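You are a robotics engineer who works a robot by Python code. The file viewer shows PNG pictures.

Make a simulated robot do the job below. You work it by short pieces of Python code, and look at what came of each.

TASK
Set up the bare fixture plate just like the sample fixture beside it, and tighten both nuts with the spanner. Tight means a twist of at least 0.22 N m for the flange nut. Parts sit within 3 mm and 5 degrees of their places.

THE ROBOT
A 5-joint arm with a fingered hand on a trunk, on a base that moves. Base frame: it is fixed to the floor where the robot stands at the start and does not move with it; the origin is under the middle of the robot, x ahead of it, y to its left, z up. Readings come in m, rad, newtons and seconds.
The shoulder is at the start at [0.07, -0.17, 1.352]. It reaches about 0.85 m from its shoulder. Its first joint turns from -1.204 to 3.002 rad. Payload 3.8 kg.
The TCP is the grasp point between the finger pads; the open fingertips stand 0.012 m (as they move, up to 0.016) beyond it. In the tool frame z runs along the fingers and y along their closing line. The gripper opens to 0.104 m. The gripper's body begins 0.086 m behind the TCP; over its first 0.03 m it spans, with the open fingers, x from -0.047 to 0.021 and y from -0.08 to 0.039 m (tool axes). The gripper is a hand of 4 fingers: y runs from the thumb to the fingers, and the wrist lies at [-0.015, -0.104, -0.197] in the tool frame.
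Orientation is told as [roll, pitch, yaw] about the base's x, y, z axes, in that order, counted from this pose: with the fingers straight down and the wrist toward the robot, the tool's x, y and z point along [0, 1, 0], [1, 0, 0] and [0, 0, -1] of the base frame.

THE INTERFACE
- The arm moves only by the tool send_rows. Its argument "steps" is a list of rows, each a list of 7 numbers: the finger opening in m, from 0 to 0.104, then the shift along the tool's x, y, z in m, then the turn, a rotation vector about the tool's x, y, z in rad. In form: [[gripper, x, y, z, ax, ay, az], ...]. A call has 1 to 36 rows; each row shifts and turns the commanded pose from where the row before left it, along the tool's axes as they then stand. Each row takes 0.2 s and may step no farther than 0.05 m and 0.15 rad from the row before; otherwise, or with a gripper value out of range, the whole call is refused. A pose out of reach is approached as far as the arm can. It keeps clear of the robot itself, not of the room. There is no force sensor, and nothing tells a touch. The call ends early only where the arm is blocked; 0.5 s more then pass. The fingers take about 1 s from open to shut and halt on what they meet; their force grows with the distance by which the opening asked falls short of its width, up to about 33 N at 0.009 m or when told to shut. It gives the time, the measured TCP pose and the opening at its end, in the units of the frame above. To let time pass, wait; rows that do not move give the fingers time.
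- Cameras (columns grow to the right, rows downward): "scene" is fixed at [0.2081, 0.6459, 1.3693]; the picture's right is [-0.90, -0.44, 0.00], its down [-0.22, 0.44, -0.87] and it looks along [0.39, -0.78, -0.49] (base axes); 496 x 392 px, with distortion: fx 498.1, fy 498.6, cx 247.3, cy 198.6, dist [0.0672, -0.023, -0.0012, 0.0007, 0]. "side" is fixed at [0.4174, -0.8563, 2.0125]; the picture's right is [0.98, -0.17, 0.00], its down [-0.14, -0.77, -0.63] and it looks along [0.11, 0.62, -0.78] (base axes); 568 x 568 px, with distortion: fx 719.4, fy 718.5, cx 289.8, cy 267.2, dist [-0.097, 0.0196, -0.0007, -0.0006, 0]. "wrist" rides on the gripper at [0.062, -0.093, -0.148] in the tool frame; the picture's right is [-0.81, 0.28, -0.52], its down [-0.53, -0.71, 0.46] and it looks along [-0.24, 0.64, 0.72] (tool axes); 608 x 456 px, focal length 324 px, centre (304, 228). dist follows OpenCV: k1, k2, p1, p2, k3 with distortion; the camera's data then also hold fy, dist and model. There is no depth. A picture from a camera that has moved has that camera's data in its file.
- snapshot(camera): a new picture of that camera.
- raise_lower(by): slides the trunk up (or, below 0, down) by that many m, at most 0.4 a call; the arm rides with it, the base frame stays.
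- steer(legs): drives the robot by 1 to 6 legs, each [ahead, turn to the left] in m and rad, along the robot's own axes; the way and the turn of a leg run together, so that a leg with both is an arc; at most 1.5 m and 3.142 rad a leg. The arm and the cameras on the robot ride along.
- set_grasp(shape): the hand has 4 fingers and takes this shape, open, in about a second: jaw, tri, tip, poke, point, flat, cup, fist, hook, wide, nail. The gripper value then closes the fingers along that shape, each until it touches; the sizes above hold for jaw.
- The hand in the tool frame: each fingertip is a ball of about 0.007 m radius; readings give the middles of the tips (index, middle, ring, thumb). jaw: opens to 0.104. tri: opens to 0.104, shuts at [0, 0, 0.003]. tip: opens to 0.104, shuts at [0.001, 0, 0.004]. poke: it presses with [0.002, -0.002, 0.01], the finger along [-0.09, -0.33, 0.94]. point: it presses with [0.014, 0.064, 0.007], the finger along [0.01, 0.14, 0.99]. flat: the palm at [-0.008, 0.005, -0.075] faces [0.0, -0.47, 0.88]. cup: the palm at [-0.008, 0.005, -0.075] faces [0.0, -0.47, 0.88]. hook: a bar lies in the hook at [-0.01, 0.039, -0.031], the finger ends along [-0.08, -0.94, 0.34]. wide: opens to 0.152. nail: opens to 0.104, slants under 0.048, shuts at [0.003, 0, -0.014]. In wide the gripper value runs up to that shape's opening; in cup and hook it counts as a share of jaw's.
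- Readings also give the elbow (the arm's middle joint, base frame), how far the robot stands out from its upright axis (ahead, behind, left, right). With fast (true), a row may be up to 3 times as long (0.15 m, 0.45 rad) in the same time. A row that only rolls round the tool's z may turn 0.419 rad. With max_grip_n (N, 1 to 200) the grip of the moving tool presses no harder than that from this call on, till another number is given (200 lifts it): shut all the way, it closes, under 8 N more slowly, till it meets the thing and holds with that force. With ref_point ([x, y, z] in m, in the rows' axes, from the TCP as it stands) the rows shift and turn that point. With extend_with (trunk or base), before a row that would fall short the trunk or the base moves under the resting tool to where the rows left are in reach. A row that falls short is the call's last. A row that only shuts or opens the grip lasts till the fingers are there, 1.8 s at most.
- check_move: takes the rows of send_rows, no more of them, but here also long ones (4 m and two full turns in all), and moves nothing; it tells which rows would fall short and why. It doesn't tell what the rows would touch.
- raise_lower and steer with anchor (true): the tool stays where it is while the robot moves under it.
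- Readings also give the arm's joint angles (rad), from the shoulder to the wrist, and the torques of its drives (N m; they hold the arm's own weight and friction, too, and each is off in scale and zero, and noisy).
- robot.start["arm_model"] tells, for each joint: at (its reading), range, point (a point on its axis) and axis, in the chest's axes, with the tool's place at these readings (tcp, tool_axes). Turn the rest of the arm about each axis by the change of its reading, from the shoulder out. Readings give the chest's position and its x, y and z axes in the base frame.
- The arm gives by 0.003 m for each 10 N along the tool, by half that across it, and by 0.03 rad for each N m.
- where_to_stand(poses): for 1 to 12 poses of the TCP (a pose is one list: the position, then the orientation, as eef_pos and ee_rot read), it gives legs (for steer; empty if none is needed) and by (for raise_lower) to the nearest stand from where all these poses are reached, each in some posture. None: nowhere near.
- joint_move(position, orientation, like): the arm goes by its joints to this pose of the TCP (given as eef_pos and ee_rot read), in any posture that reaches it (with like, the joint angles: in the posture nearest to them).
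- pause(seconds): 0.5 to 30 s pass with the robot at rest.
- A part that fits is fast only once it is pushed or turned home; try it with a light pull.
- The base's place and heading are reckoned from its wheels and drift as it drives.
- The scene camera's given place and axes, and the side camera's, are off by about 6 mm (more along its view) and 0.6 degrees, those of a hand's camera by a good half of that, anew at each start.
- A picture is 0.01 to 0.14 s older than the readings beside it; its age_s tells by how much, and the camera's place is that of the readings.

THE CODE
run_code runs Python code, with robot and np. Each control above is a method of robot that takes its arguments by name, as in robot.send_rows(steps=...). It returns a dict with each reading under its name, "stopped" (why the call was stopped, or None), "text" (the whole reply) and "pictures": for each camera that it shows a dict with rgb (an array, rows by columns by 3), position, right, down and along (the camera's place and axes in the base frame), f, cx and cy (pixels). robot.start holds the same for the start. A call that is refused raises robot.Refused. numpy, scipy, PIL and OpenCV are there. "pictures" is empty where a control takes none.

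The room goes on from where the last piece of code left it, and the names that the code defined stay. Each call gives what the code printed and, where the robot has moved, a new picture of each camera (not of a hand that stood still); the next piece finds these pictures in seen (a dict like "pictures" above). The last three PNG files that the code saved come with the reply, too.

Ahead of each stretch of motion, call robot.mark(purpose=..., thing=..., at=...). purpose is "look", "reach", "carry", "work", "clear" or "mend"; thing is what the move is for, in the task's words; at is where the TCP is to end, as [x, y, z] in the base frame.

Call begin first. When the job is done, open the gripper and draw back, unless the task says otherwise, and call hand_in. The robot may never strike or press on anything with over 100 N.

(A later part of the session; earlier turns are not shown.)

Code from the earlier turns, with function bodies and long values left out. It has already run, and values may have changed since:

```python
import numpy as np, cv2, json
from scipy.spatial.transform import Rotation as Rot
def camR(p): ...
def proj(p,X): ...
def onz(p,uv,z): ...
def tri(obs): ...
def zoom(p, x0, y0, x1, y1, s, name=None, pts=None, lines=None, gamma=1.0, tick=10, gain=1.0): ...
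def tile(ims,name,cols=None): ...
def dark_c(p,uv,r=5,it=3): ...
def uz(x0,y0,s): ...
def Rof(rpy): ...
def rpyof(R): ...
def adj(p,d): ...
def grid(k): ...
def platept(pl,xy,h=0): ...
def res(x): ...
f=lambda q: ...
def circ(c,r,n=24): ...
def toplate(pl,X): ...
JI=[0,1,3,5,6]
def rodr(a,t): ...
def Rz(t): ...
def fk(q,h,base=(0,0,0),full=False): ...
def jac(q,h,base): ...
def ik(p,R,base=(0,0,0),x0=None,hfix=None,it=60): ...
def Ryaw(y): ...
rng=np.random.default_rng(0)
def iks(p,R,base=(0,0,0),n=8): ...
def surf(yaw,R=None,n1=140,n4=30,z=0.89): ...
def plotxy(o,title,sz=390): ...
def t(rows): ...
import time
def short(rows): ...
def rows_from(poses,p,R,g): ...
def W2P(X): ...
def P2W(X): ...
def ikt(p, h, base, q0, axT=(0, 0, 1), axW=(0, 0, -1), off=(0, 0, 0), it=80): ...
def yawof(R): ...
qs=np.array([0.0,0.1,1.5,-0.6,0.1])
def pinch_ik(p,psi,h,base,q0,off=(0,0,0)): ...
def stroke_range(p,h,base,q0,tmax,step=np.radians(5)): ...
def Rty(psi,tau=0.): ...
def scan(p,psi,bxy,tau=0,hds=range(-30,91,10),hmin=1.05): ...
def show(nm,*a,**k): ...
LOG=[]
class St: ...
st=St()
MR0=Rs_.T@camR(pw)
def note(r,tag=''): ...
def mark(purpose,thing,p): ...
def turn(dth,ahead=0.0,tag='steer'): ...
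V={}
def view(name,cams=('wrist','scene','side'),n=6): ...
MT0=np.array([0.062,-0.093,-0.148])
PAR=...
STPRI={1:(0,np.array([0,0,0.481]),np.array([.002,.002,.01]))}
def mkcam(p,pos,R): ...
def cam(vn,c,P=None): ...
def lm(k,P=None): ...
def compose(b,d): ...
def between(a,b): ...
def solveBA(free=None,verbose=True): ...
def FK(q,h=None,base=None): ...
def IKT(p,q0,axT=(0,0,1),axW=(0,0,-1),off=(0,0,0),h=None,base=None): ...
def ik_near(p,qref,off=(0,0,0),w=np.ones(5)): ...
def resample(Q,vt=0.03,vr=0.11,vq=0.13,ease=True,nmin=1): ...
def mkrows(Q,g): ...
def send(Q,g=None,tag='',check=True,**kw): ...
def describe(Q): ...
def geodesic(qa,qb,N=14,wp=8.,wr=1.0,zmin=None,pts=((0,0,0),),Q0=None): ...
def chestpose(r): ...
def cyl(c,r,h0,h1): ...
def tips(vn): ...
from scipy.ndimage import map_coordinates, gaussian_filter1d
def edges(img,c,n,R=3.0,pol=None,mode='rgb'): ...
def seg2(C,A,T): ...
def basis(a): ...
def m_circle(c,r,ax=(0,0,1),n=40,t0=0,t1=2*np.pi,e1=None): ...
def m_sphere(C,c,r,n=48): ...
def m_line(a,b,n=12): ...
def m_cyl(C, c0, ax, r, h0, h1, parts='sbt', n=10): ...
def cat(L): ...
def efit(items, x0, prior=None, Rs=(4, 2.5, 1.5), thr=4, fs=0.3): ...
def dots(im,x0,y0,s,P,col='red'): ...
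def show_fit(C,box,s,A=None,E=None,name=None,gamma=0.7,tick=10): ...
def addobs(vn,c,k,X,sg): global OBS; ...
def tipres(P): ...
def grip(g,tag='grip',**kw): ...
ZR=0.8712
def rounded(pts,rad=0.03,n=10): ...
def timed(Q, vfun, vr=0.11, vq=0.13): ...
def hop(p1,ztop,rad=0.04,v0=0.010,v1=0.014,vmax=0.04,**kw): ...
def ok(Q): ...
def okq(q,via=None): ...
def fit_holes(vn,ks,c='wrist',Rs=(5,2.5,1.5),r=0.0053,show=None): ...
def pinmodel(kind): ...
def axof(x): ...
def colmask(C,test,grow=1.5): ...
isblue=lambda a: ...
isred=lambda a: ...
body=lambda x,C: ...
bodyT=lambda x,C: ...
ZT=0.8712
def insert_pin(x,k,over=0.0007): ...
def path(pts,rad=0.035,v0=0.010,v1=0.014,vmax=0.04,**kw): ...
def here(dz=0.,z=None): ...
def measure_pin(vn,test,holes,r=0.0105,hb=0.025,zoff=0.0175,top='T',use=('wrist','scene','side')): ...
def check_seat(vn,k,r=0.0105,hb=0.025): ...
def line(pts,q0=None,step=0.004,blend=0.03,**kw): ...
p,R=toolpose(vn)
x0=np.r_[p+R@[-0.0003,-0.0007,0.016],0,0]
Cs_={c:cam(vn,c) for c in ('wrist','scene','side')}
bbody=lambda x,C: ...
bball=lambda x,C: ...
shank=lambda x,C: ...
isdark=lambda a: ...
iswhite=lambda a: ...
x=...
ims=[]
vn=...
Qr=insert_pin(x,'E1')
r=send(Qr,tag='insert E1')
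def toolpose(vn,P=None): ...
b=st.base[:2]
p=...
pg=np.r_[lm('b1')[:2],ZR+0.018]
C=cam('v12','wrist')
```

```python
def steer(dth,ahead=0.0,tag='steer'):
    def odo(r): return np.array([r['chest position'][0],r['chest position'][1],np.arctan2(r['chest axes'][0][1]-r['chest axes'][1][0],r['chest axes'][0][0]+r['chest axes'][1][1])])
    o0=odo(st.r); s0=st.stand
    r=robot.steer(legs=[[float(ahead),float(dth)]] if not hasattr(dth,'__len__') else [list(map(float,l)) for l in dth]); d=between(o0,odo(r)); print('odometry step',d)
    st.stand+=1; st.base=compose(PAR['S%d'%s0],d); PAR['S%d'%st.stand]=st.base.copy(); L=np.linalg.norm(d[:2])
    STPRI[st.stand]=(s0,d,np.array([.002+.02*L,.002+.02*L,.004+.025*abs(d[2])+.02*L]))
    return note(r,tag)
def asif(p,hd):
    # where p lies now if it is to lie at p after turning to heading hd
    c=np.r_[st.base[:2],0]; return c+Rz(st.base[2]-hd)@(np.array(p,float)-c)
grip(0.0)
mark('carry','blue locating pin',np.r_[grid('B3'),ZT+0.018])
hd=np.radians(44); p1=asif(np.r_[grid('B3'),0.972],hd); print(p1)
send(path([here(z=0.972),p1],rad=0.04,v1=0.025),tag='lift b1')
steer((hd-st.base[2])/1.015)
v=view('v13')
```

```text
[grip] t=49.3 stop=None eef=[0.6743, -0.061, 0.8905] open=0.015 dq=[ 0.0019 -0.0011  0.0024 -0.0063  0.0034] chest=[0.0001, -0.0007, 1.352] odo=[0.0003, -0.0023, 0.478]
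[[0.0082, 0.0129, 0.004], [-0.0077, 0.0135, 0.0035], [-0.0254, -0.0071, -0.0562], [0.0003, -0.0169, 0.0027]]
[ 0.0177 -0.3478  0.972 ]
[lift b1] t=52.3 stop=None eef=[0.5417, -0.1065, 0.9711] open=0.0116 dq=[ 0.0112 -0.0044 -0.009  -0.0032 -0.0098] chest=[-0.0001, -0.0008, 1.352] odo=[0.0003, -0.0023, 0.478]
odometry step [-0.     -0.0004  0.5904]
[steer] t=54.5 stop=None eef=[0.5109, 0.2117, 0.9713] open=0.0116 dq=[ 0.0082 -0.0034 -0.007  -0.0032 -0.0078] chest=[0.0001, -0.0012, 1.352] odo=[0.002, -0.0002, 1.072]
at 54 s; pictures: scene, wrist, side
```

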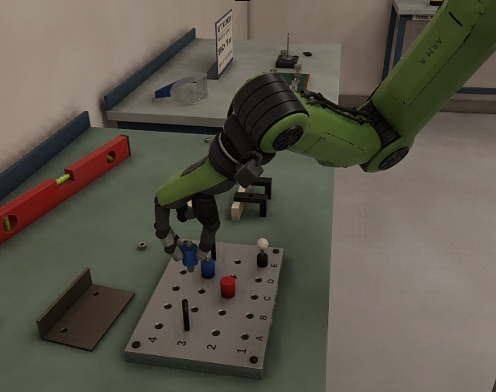

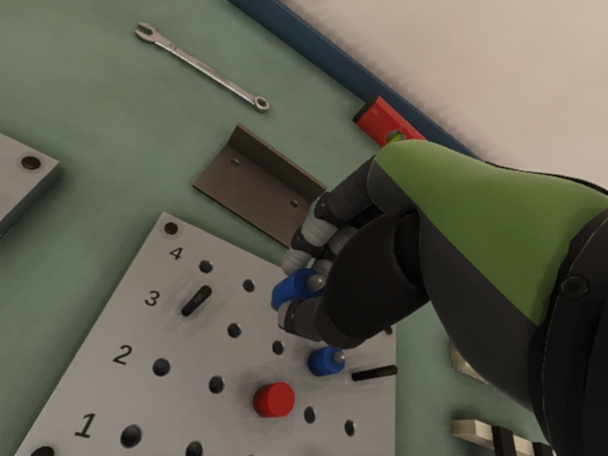

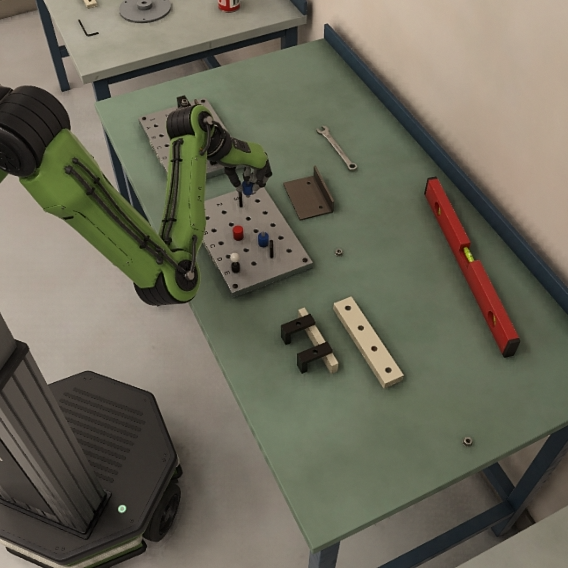

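```python
def coarse(vn,ks,R=0.014):
    C=cam(vn,'wrist'); g=cv2.GaussianBlur(np.asarray(C['rgb']).mean(2).astype(np.float32),(0,0),1.0); best=(-1e9,)
    b0=PAR['S%d'%V[vn]['stand']].copy(); X=np.array([lm(k) for k in ks]); t=np.linspace(0,2*np.pi,8,endpoint=False); ring=np.c_[np.cos(t),np.sin(t),0*t]
    for du in np.arange(-R,R,0.001):
        for dv in np.arange(-R,R,0.001):
            Y=X+[du,dv,0]; sm=lambda P:map_coordinates(g,proj(C,P.reshape(-1,3)).T[::-1],order=1,mode='nearest')
            s=sm(Y[:,None]+0.0075*ring).mean()-sm(Y[:,None]+0.0035*ring).mean()
            if s>best[0]: best=(s,du,dv)
    print('coarse',best); d=-np.array(best[1:]); r=X.mean(0)[:2]-b0[:2]; th=(r[0]*d[1]-r[1]*d[0])/(r@r)
    PAR['S%d'%V[vn]['stand']]=b0+np.r_[d-th*np.array([-r[1],r[0]]),th]
def register(vn,ks,R=0.014):
    coarse(vn,ks,R); o=fit_holes(vn,ks); print({k:(tuple(x[0]),bool(x[3])) for k,x in o.items()}); solveBA(free=['S%d'%V[vn]['stand'],'D'+vn],verbose=False); fit_holes(vn,ks,Rs=(2,1.5)); return solveBA()
register('v13',['A1','A2','B2','A4','B4','B3','C3','D2','E2','B1'])
def odoT(r):
    A=np.array(r['chest axes']); return np.array([r['chest position'][0],r['chest position'][1],np.arctan2(A[0,1]-A[1,0],A[0,0]+A[1,1])])
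def cmdpose(n=6):
    key='fingertips at the last pose, as now bent (base frame)'; tp=np.array(st.r['fingertips']); A=[];B=[]
    for i in range(n):
        d=rng.normal(size=3); d*=0.5/np.linalg.norm(d)
        for sg in (1,-1):
            A.append(tp+sg*d); B.append(np.array(robot.check_move(steps=[[float(st.g),*map(float,sg*d),0,0,0]])[key]))
    A=np.vstack(A);B=np.vstack(B); R=Rot.align_vectors(B-B.mean(0),A-A.mean(0))[0].as_matrix(); return B.mean(0)-R@A.mean(0),R
t0=time.time(); pc,Rc=cmdpose(); pm,Rm=fk(st.q,st.h,odoT(st.r)); print(time.time()-t0,(pc-pm)*1000,Rot.from_matrix(Rc@Rm.T).as_rotvec()*1000)
print(ik(pc,Rc,odoT(st.r),np.r_[st.q,st.h])[0]-np.r_[st.q,st.h])
print(toolpose('v13')[0],FK(st.q)[0],np.degrees(st.base[2]))
```

```text
coarse (np.float32(80.252914), np.float64(-0.0010000000000000113), np.float64(0.007999999999999981))
{'A1': ((np.float64(0.37), np.float64(-0.27)), True), 'A2': ((np.float64(0.19), np.float64(-0.24)), True), 'B2': ((np.float64(0.39), np.float64(-0.3)), True), 'A4': ((np.float64(0.46), np.float64(-0.41)), True), 'B4': ((np.float64(0.5), np.float64(-0.11)), True), 'B3': ((np.float64(0.45), np.float64(-0.22)), True), 'C3': ((np.float64(0.24), np.float64(-0.28)), True), 'D2': ((np.float64(0.27), np.float64(-0.48)), True), 'E2': ((np.float64(0.14), np.float64(-0.35)), True)}
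chi2 95.0 491 {('v0', 'side'): 0.43, ('v0', 'scene'): 0.42, ('v0', 'wrist'): 0.42, ('v1', 'wrist'): 0.41, ('v2', 'wrist'): 0.07, ('v4', 'wrist'): 0.57, ('v5', 'wrist'): 0.49, ('v7', 'wrist'): 0.35, ('v8', 'wrist'): 0.43, ('v10', 'wrist'): 0.33, ('v11', 'wrist'): 0.7, ('v13', 'wrist'): 0.5}
mount [-0.0005  0.0003 -0.0002  0.0016  0.0005 -0.0001] qoff [-0.0001  0.      0.0009 -0.0005 -0.0001] hoff [0.0001] zp [0.8702] stand [-0.4675 -0.0899  0.7645]
6.346900224685669 [1.7485 1.168  0.1071] [-3.2658  1.9401  1.0271]
[ 0.0055 -0.0025 -0.012   0.0045 -0.006   0.0018]
[ 0.0817 -0.0414  0.9719] [ 0.0804 -0.0424  0.972 ] 43.80500711845957
at 54 s; pictures: scene, wrist, side
```

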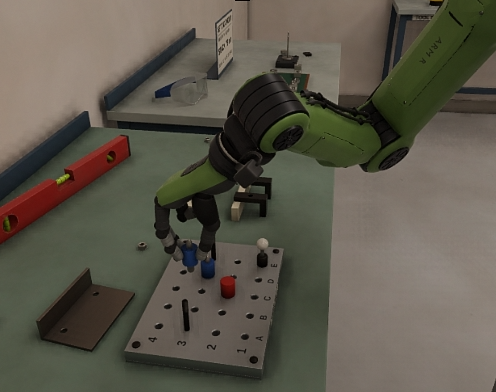

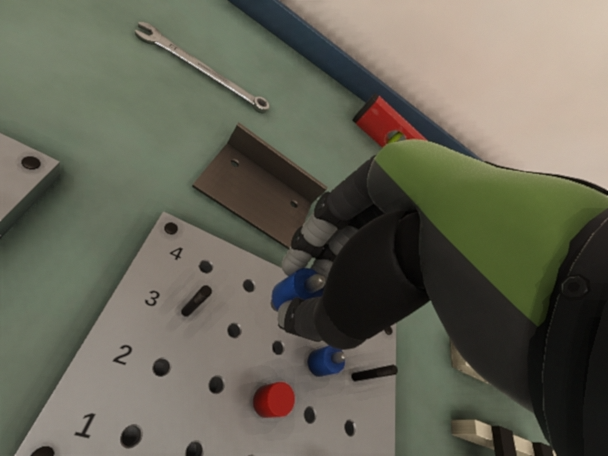

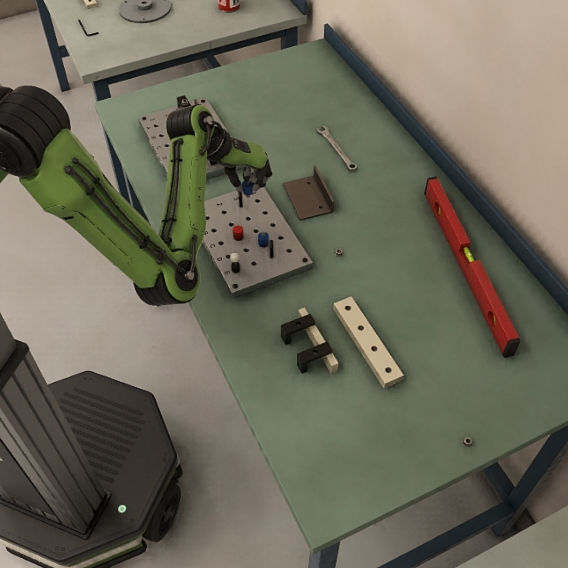

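```python
def sync(): st.q=np.array(st.r['joint angles'])[JI].astype(float)
sync()
r=send(timed(line([np.r_[grid('B3'),0.918]]),lambda p:0.016),tag='hover B3'); print(r['fingertips'])
v=view('v14')
x=measure_pin('v14',isblue,['A1','A2','B2','A4','B4','B1','C1','D2','D1','B3'])
```

```text
[hover B3] t=55.8 stop=None eef=[0.5072, 0.2125, 0.9161] open=0.0116 dq=[-0.0028 -0.0006 -0.0041  0.0051  0.0016] chest=[0.0, -0.0008, 1.352] odo=[0.002, -0.0002, 1.072]
[[0.0094, 0.0124, 0.0038], [-0.0092, 0.0142, 0.005], [-0.0243, -0.0043, -0.0665], [0.0, -0.0162, 0.0035]]
chi2 95.9 503 {('v0', 'side'): 0.43, ('v0', 'scene'): 0.41, ('v0', 'wrist'): 0.42, ('v1', 'wrist'): 0.41, ('v2', 'wrist'): 0.07, ('v4', 'wrist'): 0.57, ('v5', 'wrist'): 0.49, ('v7', 'wrist'): 0.35, ('v8', 'wrist'): 0.42, ('v10', 'wrist'): 0.33, ('v11', 'wrist'): 0.7, ('v13', 'wrist'): 0.5, ('v14', 'wrist'): 0.18}
mount [-0.0005  0.0003 -0.0002  0.0017  0.0005 -0.0001] qoff [ 0.      0.0001  0.001  -0.0006 -0.0001] hoff [0.0001] zp [0.8703] stand [-0.4672 -0.0897  0.7644]
[ 0.0002  0.0001  0.0001  0.     -0.0001 -0.0002]
pin [ 0.0805 -0.0406  0.8973  0.0115 -0.0272] 0.1876067999470305 in tool [-0.0002  0.0003  0.0188] [-0.0273  0.0095 -0.9996] tip [ 0.0803 -0.0402  0.8834]
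at 56 s; pictures: scene, wrist, side, a.png
```

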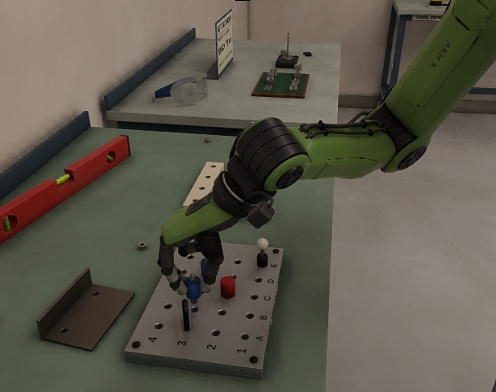

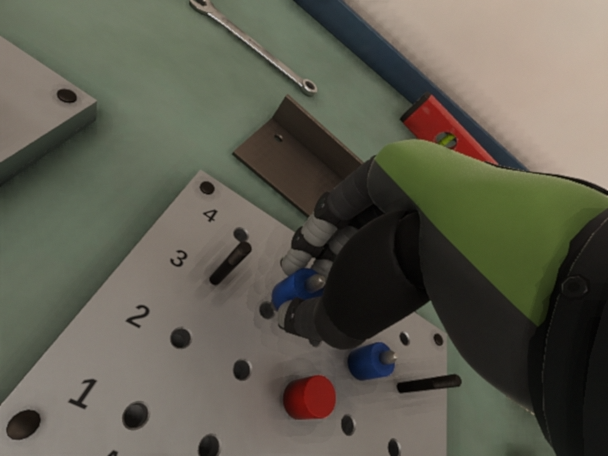

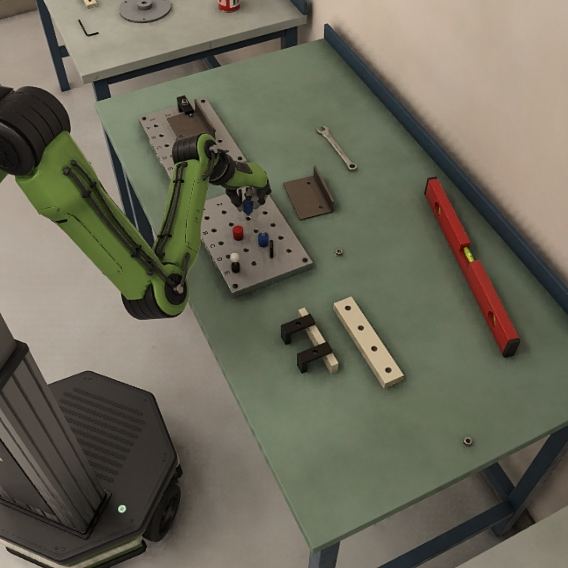

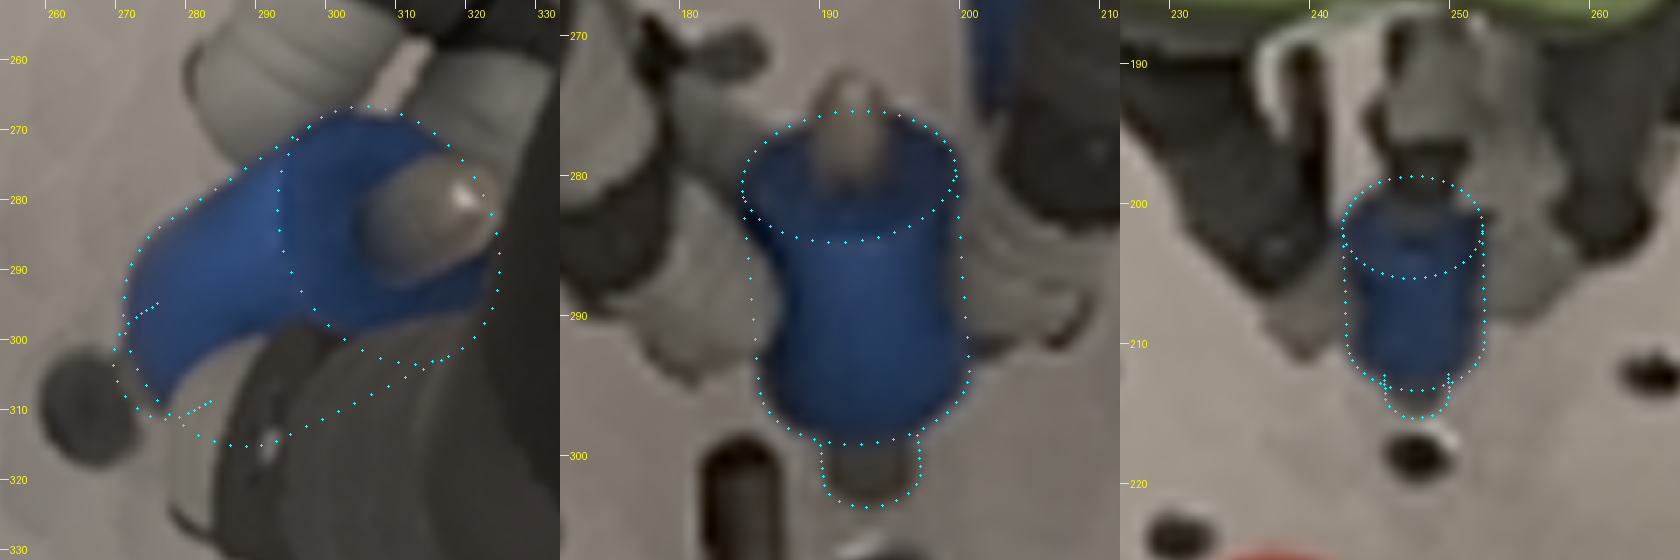

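```python
r=send(insert_pin(x,'B3'),tag='insert B3'); print(r['fingertips'],r['joint torques'])
v=view('v15'); check_seat('v15','B3')
zoom(V['v5']['wrist'],200,35,375,195,6,'b.png',gamma=0.55)
zoom(V['v13']['wrist'],125,10,285,122,8,'c.png',gamma=0.8)
```

```text
[insert B3] t=57.5 stop=None eef=[0.5059, 0.2127, 0.8915] open=0.0116 dq=[-0.0016  0.0019  0.0058 -0.0061  0.0041] chest=[0.0003, -0.0006, 1.352] odo=[0.002, -0.0001, 1.072]
[[0.0098, 0.0128, 0.0036], [-0.0092, 0.0142, 0.005], [-0.0243, -0.0043, -0.0665], [0.0015, -0.016, 0.0032]] [4.18, 5.69, 0.03, 4.53, 0.08, 0.34, 0.12]
at 58 s; pictures: scene, wrist, side, a.png, b.png, c.png
```

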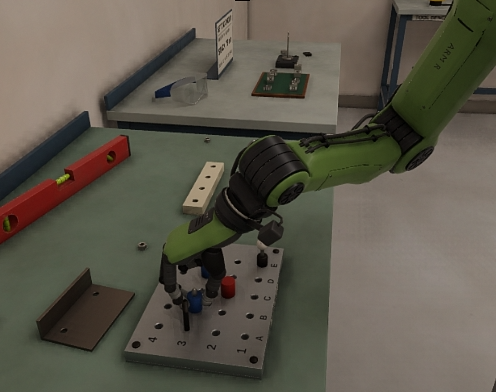

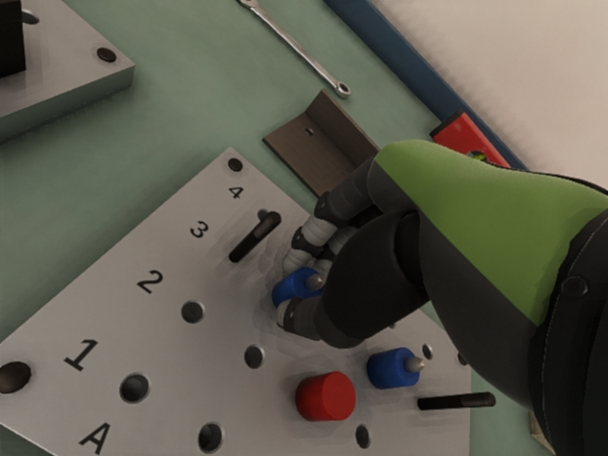

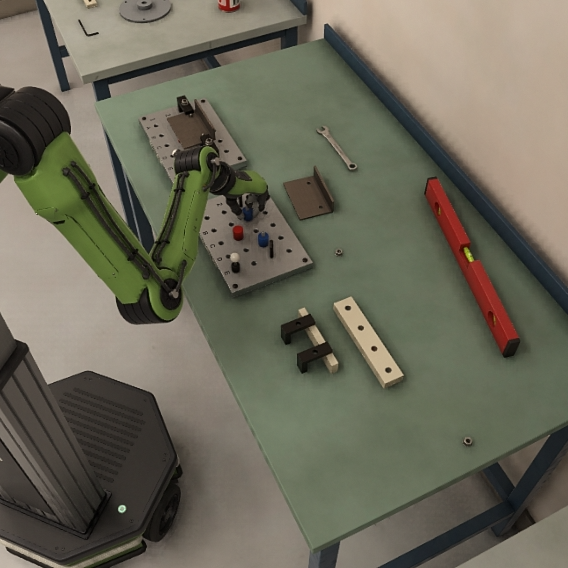

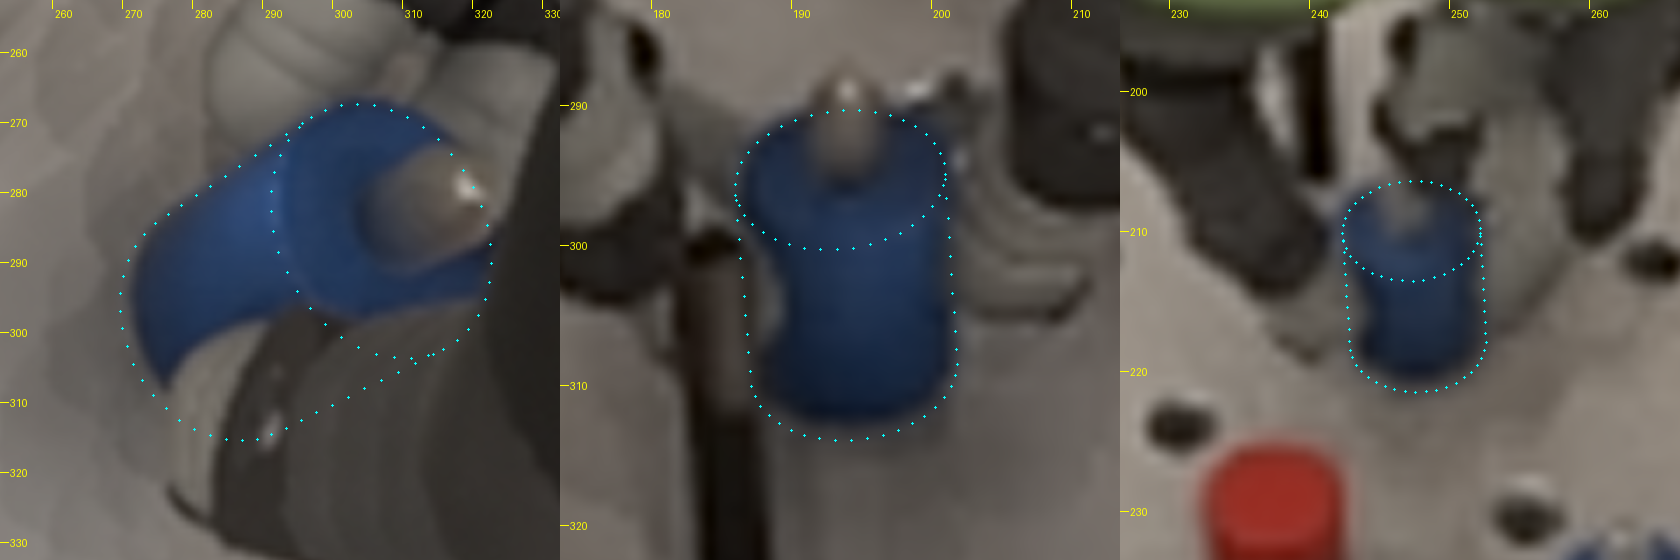

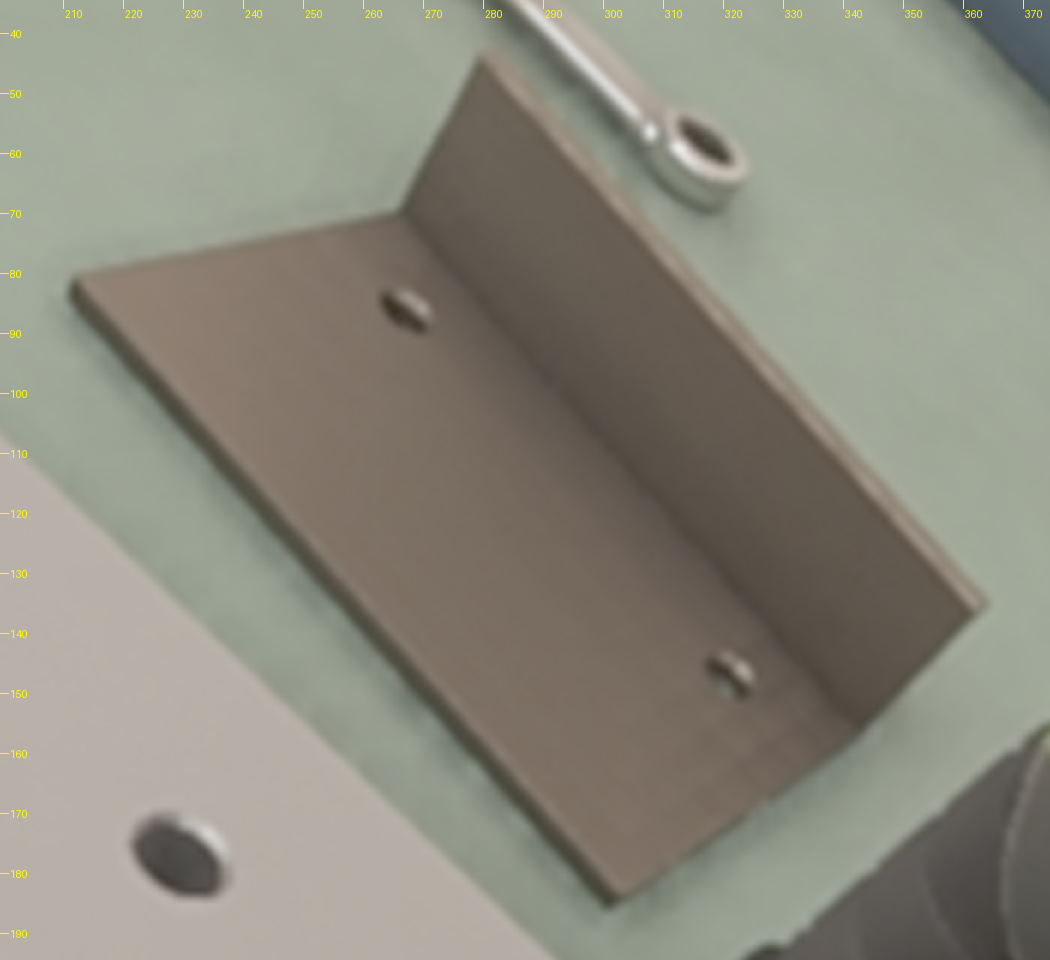

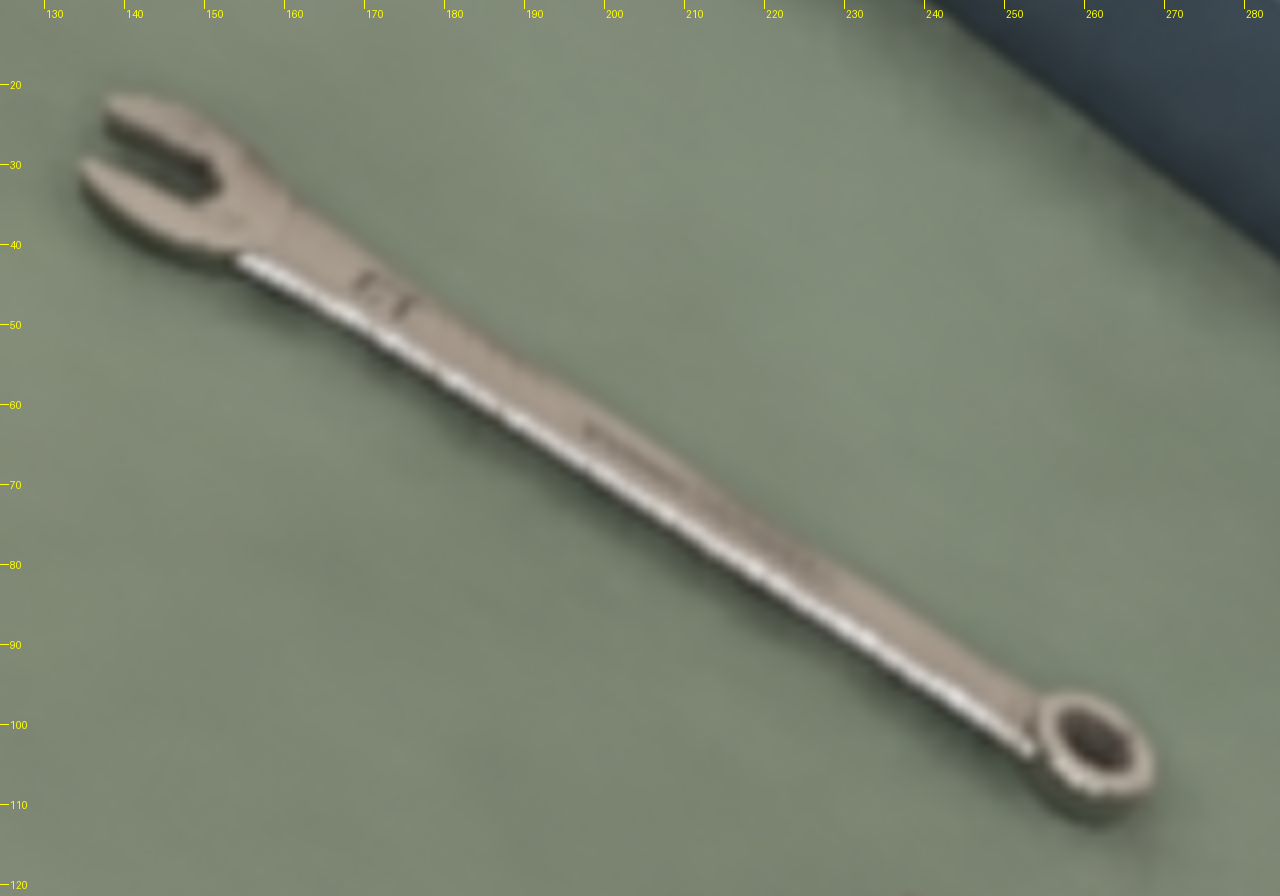

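```python
for l in LOG[-4:]: print(l['tag'],l['joint torques'],l['eef_pos'],l['ee_rot'])
print(toolpose('v15')[0],FK(st.q)[0])
def nudge(d,n=2,tag='nudge',**kw):
    p,R=FK(st.q); Q=[IKT(p+np.array(d)*s,st.q,R.T@[0,0,-1.]) for s in (np.arange(n)+1)/n]; return send(Q,tag=tag,**kw)
r=nudge([0,0,-0.0022]); print(r['fingertips'],r['joint torques'])
v=view('v16'); check_seat('v16','B3'); print(toolpose('v16')[0],FK(st.q)[0])
```

```text
lift b1 [6.93, 6.37, 0.09, 4.08, 0.1, 0.46, 0.04] [0.5417, -0.1065, 0.9711] [-0.004, 0.004, -0.395]
steer [6.65, 6.04, -0.01, 4.4, 0.09, 0.48, 0.11] [0.5109, 0.2117, 0.9713] [-0.001, 0.004, 0.194]
hover B3 [6.24, 6.12, 0.02, 4.75, 0.1, 0.49, 0.06] [0.5072, 0.2125, 0.9161] [0.002, 0.001, 0.322]
insert B3 [4.18, 5.69, 0.03, 4.53, 0.08, 0.34, 0.12] [0.5059, 0.2127, 0.8915] [-0.027, -0.009, 0.443]
[ 0.0787 -0.0394  0.8924] [ 0.0794 -0.0388  0.8912]
[nudge] t=58.2 stop=None eef=[0.5072, 0.2132, 0.8891] open=0.0116 dq=[ 0.0004  0.0004  0.0048 -0.0038 -0.0013] chest=[0.0, -0.0009, 1.3521] odo=[0.002, -0.0002, 1.072]
[[0.0098, 0.0128, 0.0036], [-0.0092, 0.0142, 0.005], [-0.0243, -0.0043, -0.0665], [0.0015, -0.016, 0.0032]] [5.17, 5.38, -0.03, 4.74, 0.07, 0.41, 0.07]
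[ 0.0791 -0.0384  0.8905] [ 0.0794 -0.0388  0.889 ]
at 58 s; pictures: scene, wrist, side, a.png
```

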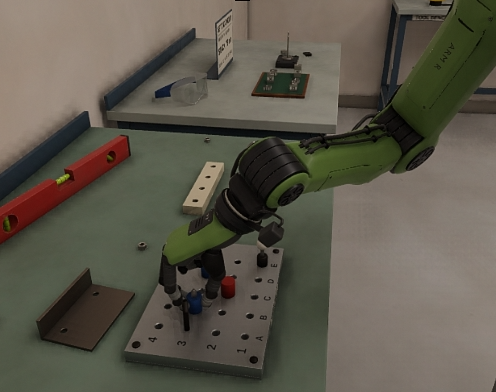

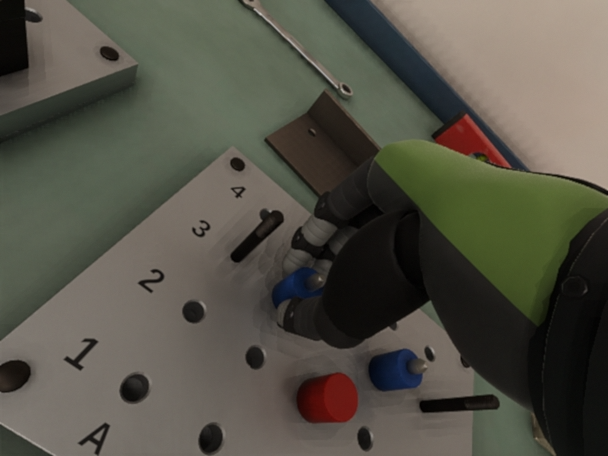

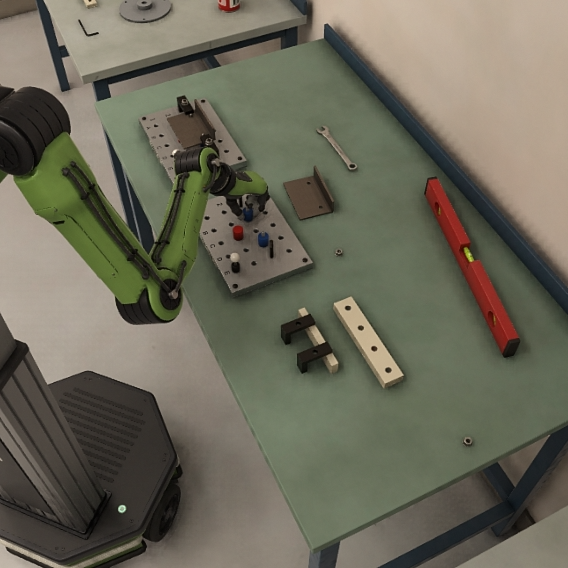

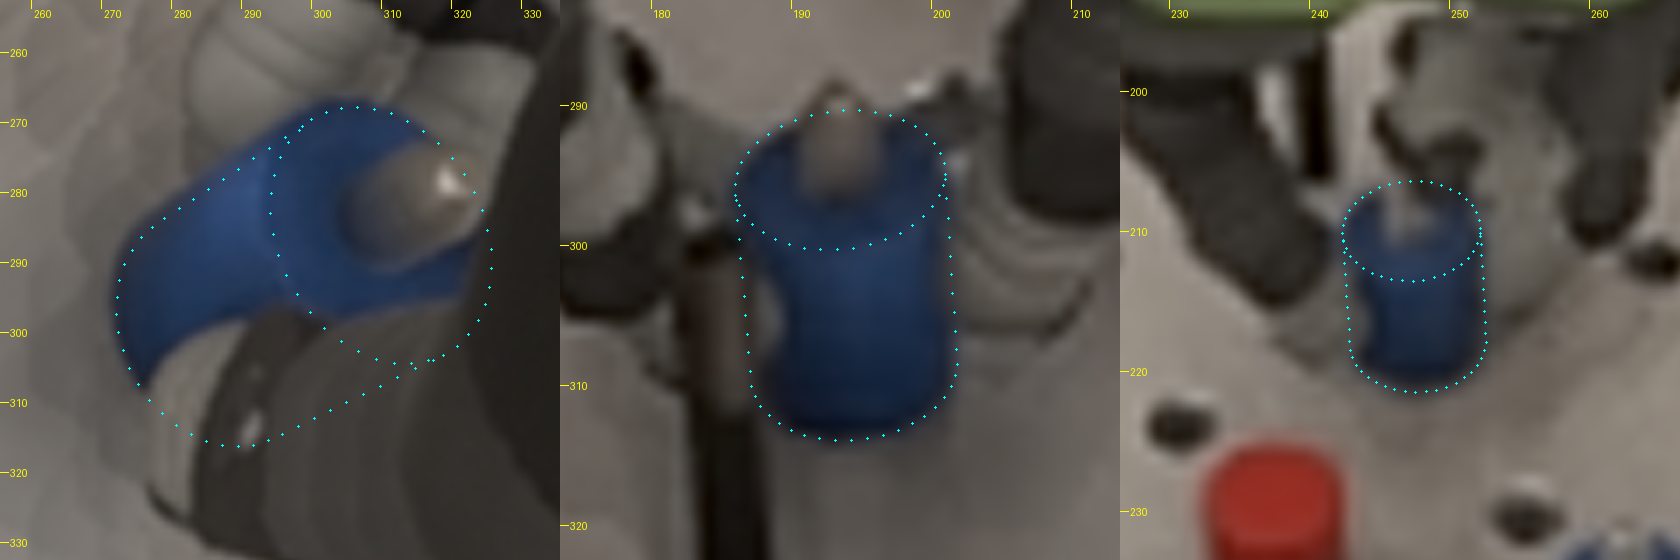

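```python
def T_of(x6): return np.array(x6[:3]),Rot.from_rotvec([x6[3],x6[4],0]).as_matrix()@Rz(x6[5])
def br_model(pose,dm,C,holes=True,back=True):
    t,R=T_of(pose); x0,xi,xo,hl,th,hw,rh=dm; c=R.T@(C['position']-t); L=[]
    ln=lambda a,b,n=14:L.append(m_line(a,b,n))
    ln([x0,-hl,th],[x0,hl,th],20)
    if c[0]<x0: ln([x0,-hl,0],[x0,hl,0],20)
    for s in (1,-1):
        ln([x0,s*hl,th],[xi,s*hl,th])
        if s*c[1]>hl: ln([x0,s*hl,0],[xo,s*hl,0]); ln([xo,s*hl,0],[xo,s*hl,hw],8)
        if c[0]<xi: ln([xi,s*hl,th],[xi,s*hl,hw],8)
    ln([xi,-hl,hw],[xi,hl,hw],20); ln([xo,-hl,hw],[xo,hl,hw],20)
    if holes:
        for s in (1,-1): L.append(m_circle([0,s*0.04,th],rh,n=14))
    A,T=cat(L); return t+A@R.T,T@R.T
hand_poly=np.array([[608,190],[490,160],[420,135],[380,145],[325,185],[290,232],[278,270],[268,335],[280,360],[350,372],[420,320],[460,380],[550,456],[608,456]],np.float32)
def nohand(c): return np.array([cv2.pointPolygonTest(hand_poly,(float(a),float(b)),True)<-3 for a,b in c])
mid=(lm('brhA')+lm('brhE'))/2
x0=np.r_[mid[:2],0.851,-0.129,-0.056,0.018,0.022,0.06,0.004,0.035,0.004]
mod=lambda x,C:br_model(np.r_[x[:3],0,0,x[3]],x[4:],C)
views=[('v4','wrist'),('v5','wrist'),('v10','wrist'),('v13','wrist'),('v0','side'),('v0','scene')]
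x=efit([(cam(a,c),mod,nohand if c=='wrist' else None) for a,c in views],x0,[.003,.003,.002,.02]+[.002]*7,Rs=(3,2,1.2,1.0)); print(x,efit.res)
BRP=np.r_[x[:3],0,0,x[3]]; BRD=x[4:].copy()
tile([show_fit(cam('v5','wrist'),(200,35,375,195),4,mod(x,cam('v5','wrist'))[0]),show_fit(cam('v0','scene'),(30,255,142,356),6,mod(x,cam('v0','scene'))[0])],'a.png')
```

```text
[ 0.2484 -0.0255  0.8515 -0.1277 -0.0557  0.0191  0.0191  0.06    0.0039  0.0339  0.0039] 0.1848745548448379
at 58 s; pictures: a.png
```

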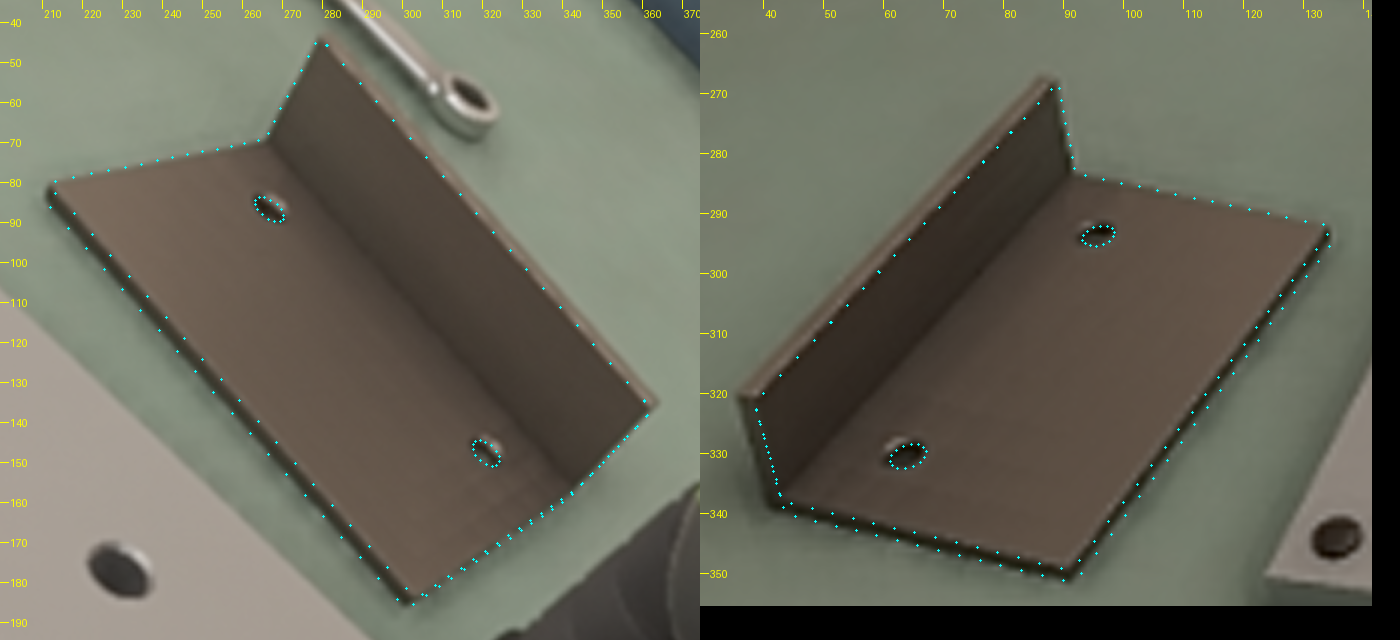

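```python
BRD[2]=BRD[1]+0.004
def IKP(p,R,q0,base=None,h0=None):
    x,e=ik(np.array(p,float),R,st.base if base is None else base,np.r_[np.array(q0)[:5]+PAR['qoff'],st.h if h0 is None else h0],it=100); assert e<2e-5,(e,x); return x[:5]-PAR['qoff'],x[5]-PAR['hoff'][0]
def hdg(psi): return np.array([np.cos(psi),np.sin(psi),0])
def lerp_path(q0,pts,a_end,axT,rad=0.03,off=(0,0,0),step=0.004):
    # tool axis axT turns evenly from where it is to a_end along the way
    p0,R=FK(q0); p0=p0+R@np.array(off,float); P=rounded([p0]+list(pts),rad) if len(pts)>1 else list(pts)
    return line(P,q0,step=step,blend=10,axT=axT,axW=a_end,off=off)
t_,R_=T_of(BRP); pg=t_+R_@[(BRD[1]+BRD[2])/2,0,0.025]; psi=BRP[5]
qg=IKT(pg,[0.4,0.5,1.1,-1.1,0.8],(0,1,0),hdg(psi)); describe([qg]); Rg=FK(qg)[1]; zg=Rg[:,2]
print('place',IKP([0.08+0.0211,-0.08,0.8962+0.025],Rz(-psi)@Rg,st.q))
mark('clear','blue locating pin',here(z=0.935))
grip(0.036,'open')
mark('reach','bracket',pg)
Q=lerp_path(st.q,[here(z=0.94),np.r_[pg[:2],0.935],pg],zg,(0,0,1),rad=0.025); a=FK(Q[0])[0]
Qr=timed(Q,lambda p:min(0.04,0.014+0.3*np.linalg.norm(p-a),0.01+0.3*np.linalg.norm(p-pg))); describe(Qr[-5:])
send(Qr,np.interp(np.arange(len(Qr)),[4,8],[0.036,0.028]),tag='to bracket')
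v=view('v17'); C=cam('v17','wrist'); print(toolpose('v17')[0]-pg)
show_fit(C,(100,120,400,456),3.5,br_model(BRP,BRD,C)[0],name='a.png',tick=20,gamma=0.6)
```

```text
[ 0.42  0.48  1.14 -1.12  0.8 ] [ 0.269 -0.028  0.876] yaw -7 tilt 0.4
place (array([-0.1795,  0.5278,  1.7749, -1.1645,  0.979 ]), np.float64(1.43814211589388))
[open] t=60.5 stop=None eef=[0.5069, 0.212, 0.8893] open=0.0346 dq=[-0.0006  0.0034  0.0058 -0.0038  0.0027] chest=[0.0, -0.0007, 1.352] odo=[0.002, -0.0001, 1.072]
[[0.0086, 0.025, 0.0041], [-0.0093, 0.0261, 0.0038], [-0.0257, -0.0069, -0.0551], [0.0003, -0.0259, 0.0026]]
[ 0.42  0.51  1.31 -1.32  0.84] [ 0.265 -0.028  0.927] yaw -11 tilt 0.2
[ 0.43  0.5   1.24 -1.23  0.82] [ 0.269 -0.028  0.907] yaw -9 tilt 0.2
[ 0.42  0.49  1.19 -1.18  0.81] [ 0.269 -0.028  0.891] yaw -8 tilt 0.3
[ 0.42  0.49  1.16 -1.14  0.8 ] [ 0.269 -0.028  0.88 ] yaw -8 tilt 0.4
[ 0.42  0.48  1.14 -1.12  0.8 ] [ 0.269 -0.028  0.876] yaw -7 tilt 0.4
[to bracket] t=63.5 stop=None eef=[0.6843, 0.28, 0.8737] open=0.0286 dq=[-0.0002 -0.0007 -0.0024  0.0031  0.0007] chest=[0.0, -0.0005, 1.352] odo=[0.002, -0.0001, 1.072]
[-0.0001  0.0002 -0.0008]
at 64 s; pictures: scene, wrist, side, a.png
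```

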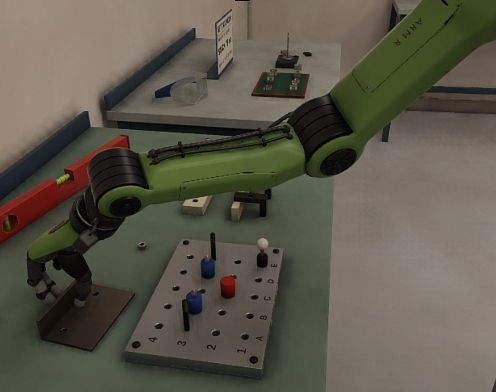

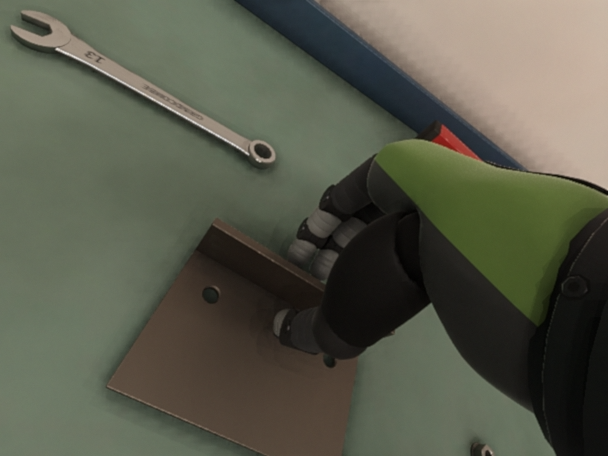

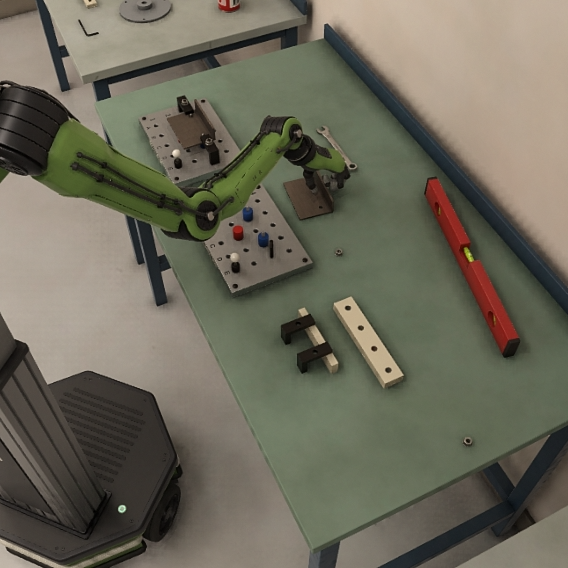

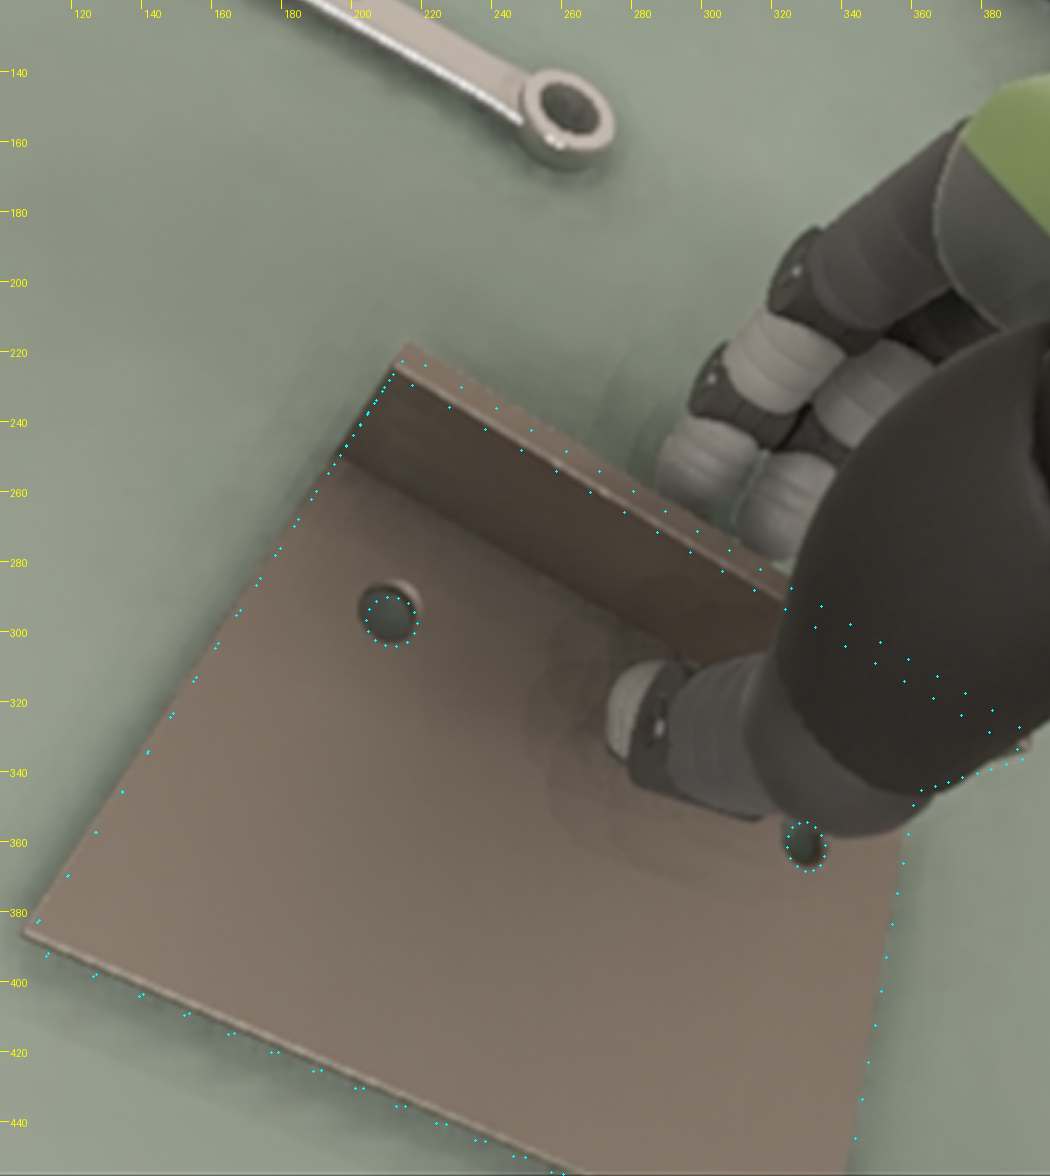

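```python
def br_model2(pose,dm,C,holes=True):
    t,R=T_of(pose); x0,xi,xo,hl,th,hw,rh=dm; c=R.T@(C['position']-t); L=[]
    ln=lambda a,b,n=14:L.append(m_line(a,b,n))
    wr='dist' not in C
    ln([x0,-hl,th*wr*(c[0]>x0-0.06)],[x0,hl,th*wr*(c[0]>x0-0.06)],24)
    for s in (1,-1):
        if s*c[1]>hl+0.03: ln([x0,s*hl,0],[xo,s*hl,0]); ln([xo,s*hl,0],[xo,s*hl,hw],8)
        else: ln([x0,s*hl,th],[xi,s*hl,th]); ln([xi,s*hl,th],[xi,s*hl,hw],8)
    ln([xo,-hl,hw],[xo,hl,hw],24)
    if wr: ln([xi,-hl,th],[xi,hl,th],20)
    if holes and wr:
        for s in (1,-1): L.append(m_circle([0,s*0.04,th],rh,n=20))
    A,T=cat(L); return t+A@R.T,T@R.T
C=cam('v17','wrist')
mod=lambda x,C:br_model2(np.r_[x[:3],0,0,x[3]],np.r_[x[4:]],C)
x=efit([(C,mod,nohand)],np.r_[BRP[0]+0.0015,BRP[1]+.0005,BRP[2],BRP[5],-0.055,0.0185,0.0225,0.06,0.004,0.034,0.0048],[.003,.003,.001,.02,.002,.002,.002,.0003,.0002,.0003,.001],Rs=(3,2,1.5)); print(x,efit.res)
BRD=x[4:].copy(); BRP17=np.r_[x[:3],0,0,x[3]]
show_fit(C,(100,200,400,456),4,mod(x,C)[0],name='a.png',tick=20,gamma=0.6)
zoom(C,0,0,290,180,5,'b.png',tick=20,gamma=0.8)
def lift(by,tag='trunk'):
    r=robot.raise_lower(by=float(by)); st.h=r['chest position'][2]; note(r,tag); print(r['trunk travel left (down, up)']); sync(); return r
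grip(0.0,max_grip_n=200)
mark('carry','bracket',[0.101,-0.08,0.921])
r=lift(0.105); print(r['fingertips'],r['joint torques'])
v=view('v18')
```

```text
[ 0.2487 -0.0242  0.8527 -0.1279 -0.0553  0.0187  0.0241  0.0596  0.004   0.034   0.0045] 0.10679514889184646
[grip] t=65.4 stop=None eef=[0.6847, 0.2796, 0.8736] open=0.0002 dq=[-0.0022  0.0013 -0.0004  0.0051  0.0027] chest=[0.0003, -0.0005, 1.352] odo=[0.002, -0.0001, 1.072]
[[0.0092, 0.0055, 0.0044], [-0.0094, 0.0057, 0.0023], [-0.0256, -0.0067, -0.06], [0.0001, -0.0077, 0.0028]]
[trunk] t=67.2 stop=None eef=[0.6856, 0.2785, 0.9789] open=0.0002 dq=[-0.0072  0.0053  0.0136 -0.0039  0.0027] chest=[0.0016, 0.0, 1.4551] odo=[0.002, -0.0002, 1.072]
[-0.91, 0.03]
[[0.0088, 0.0054, 0.0046], [-0.0094, 0.0057, 0.0023], [-0.025, -0.0042, -0.0664], [0.001, -0.0082, 0.0018]] [14.92, 9.56, 0.11, 6.64, 0.07, 0.73, 0.12]
at 67 s; pictures: scene, wrist, side, a.png, b.png
```

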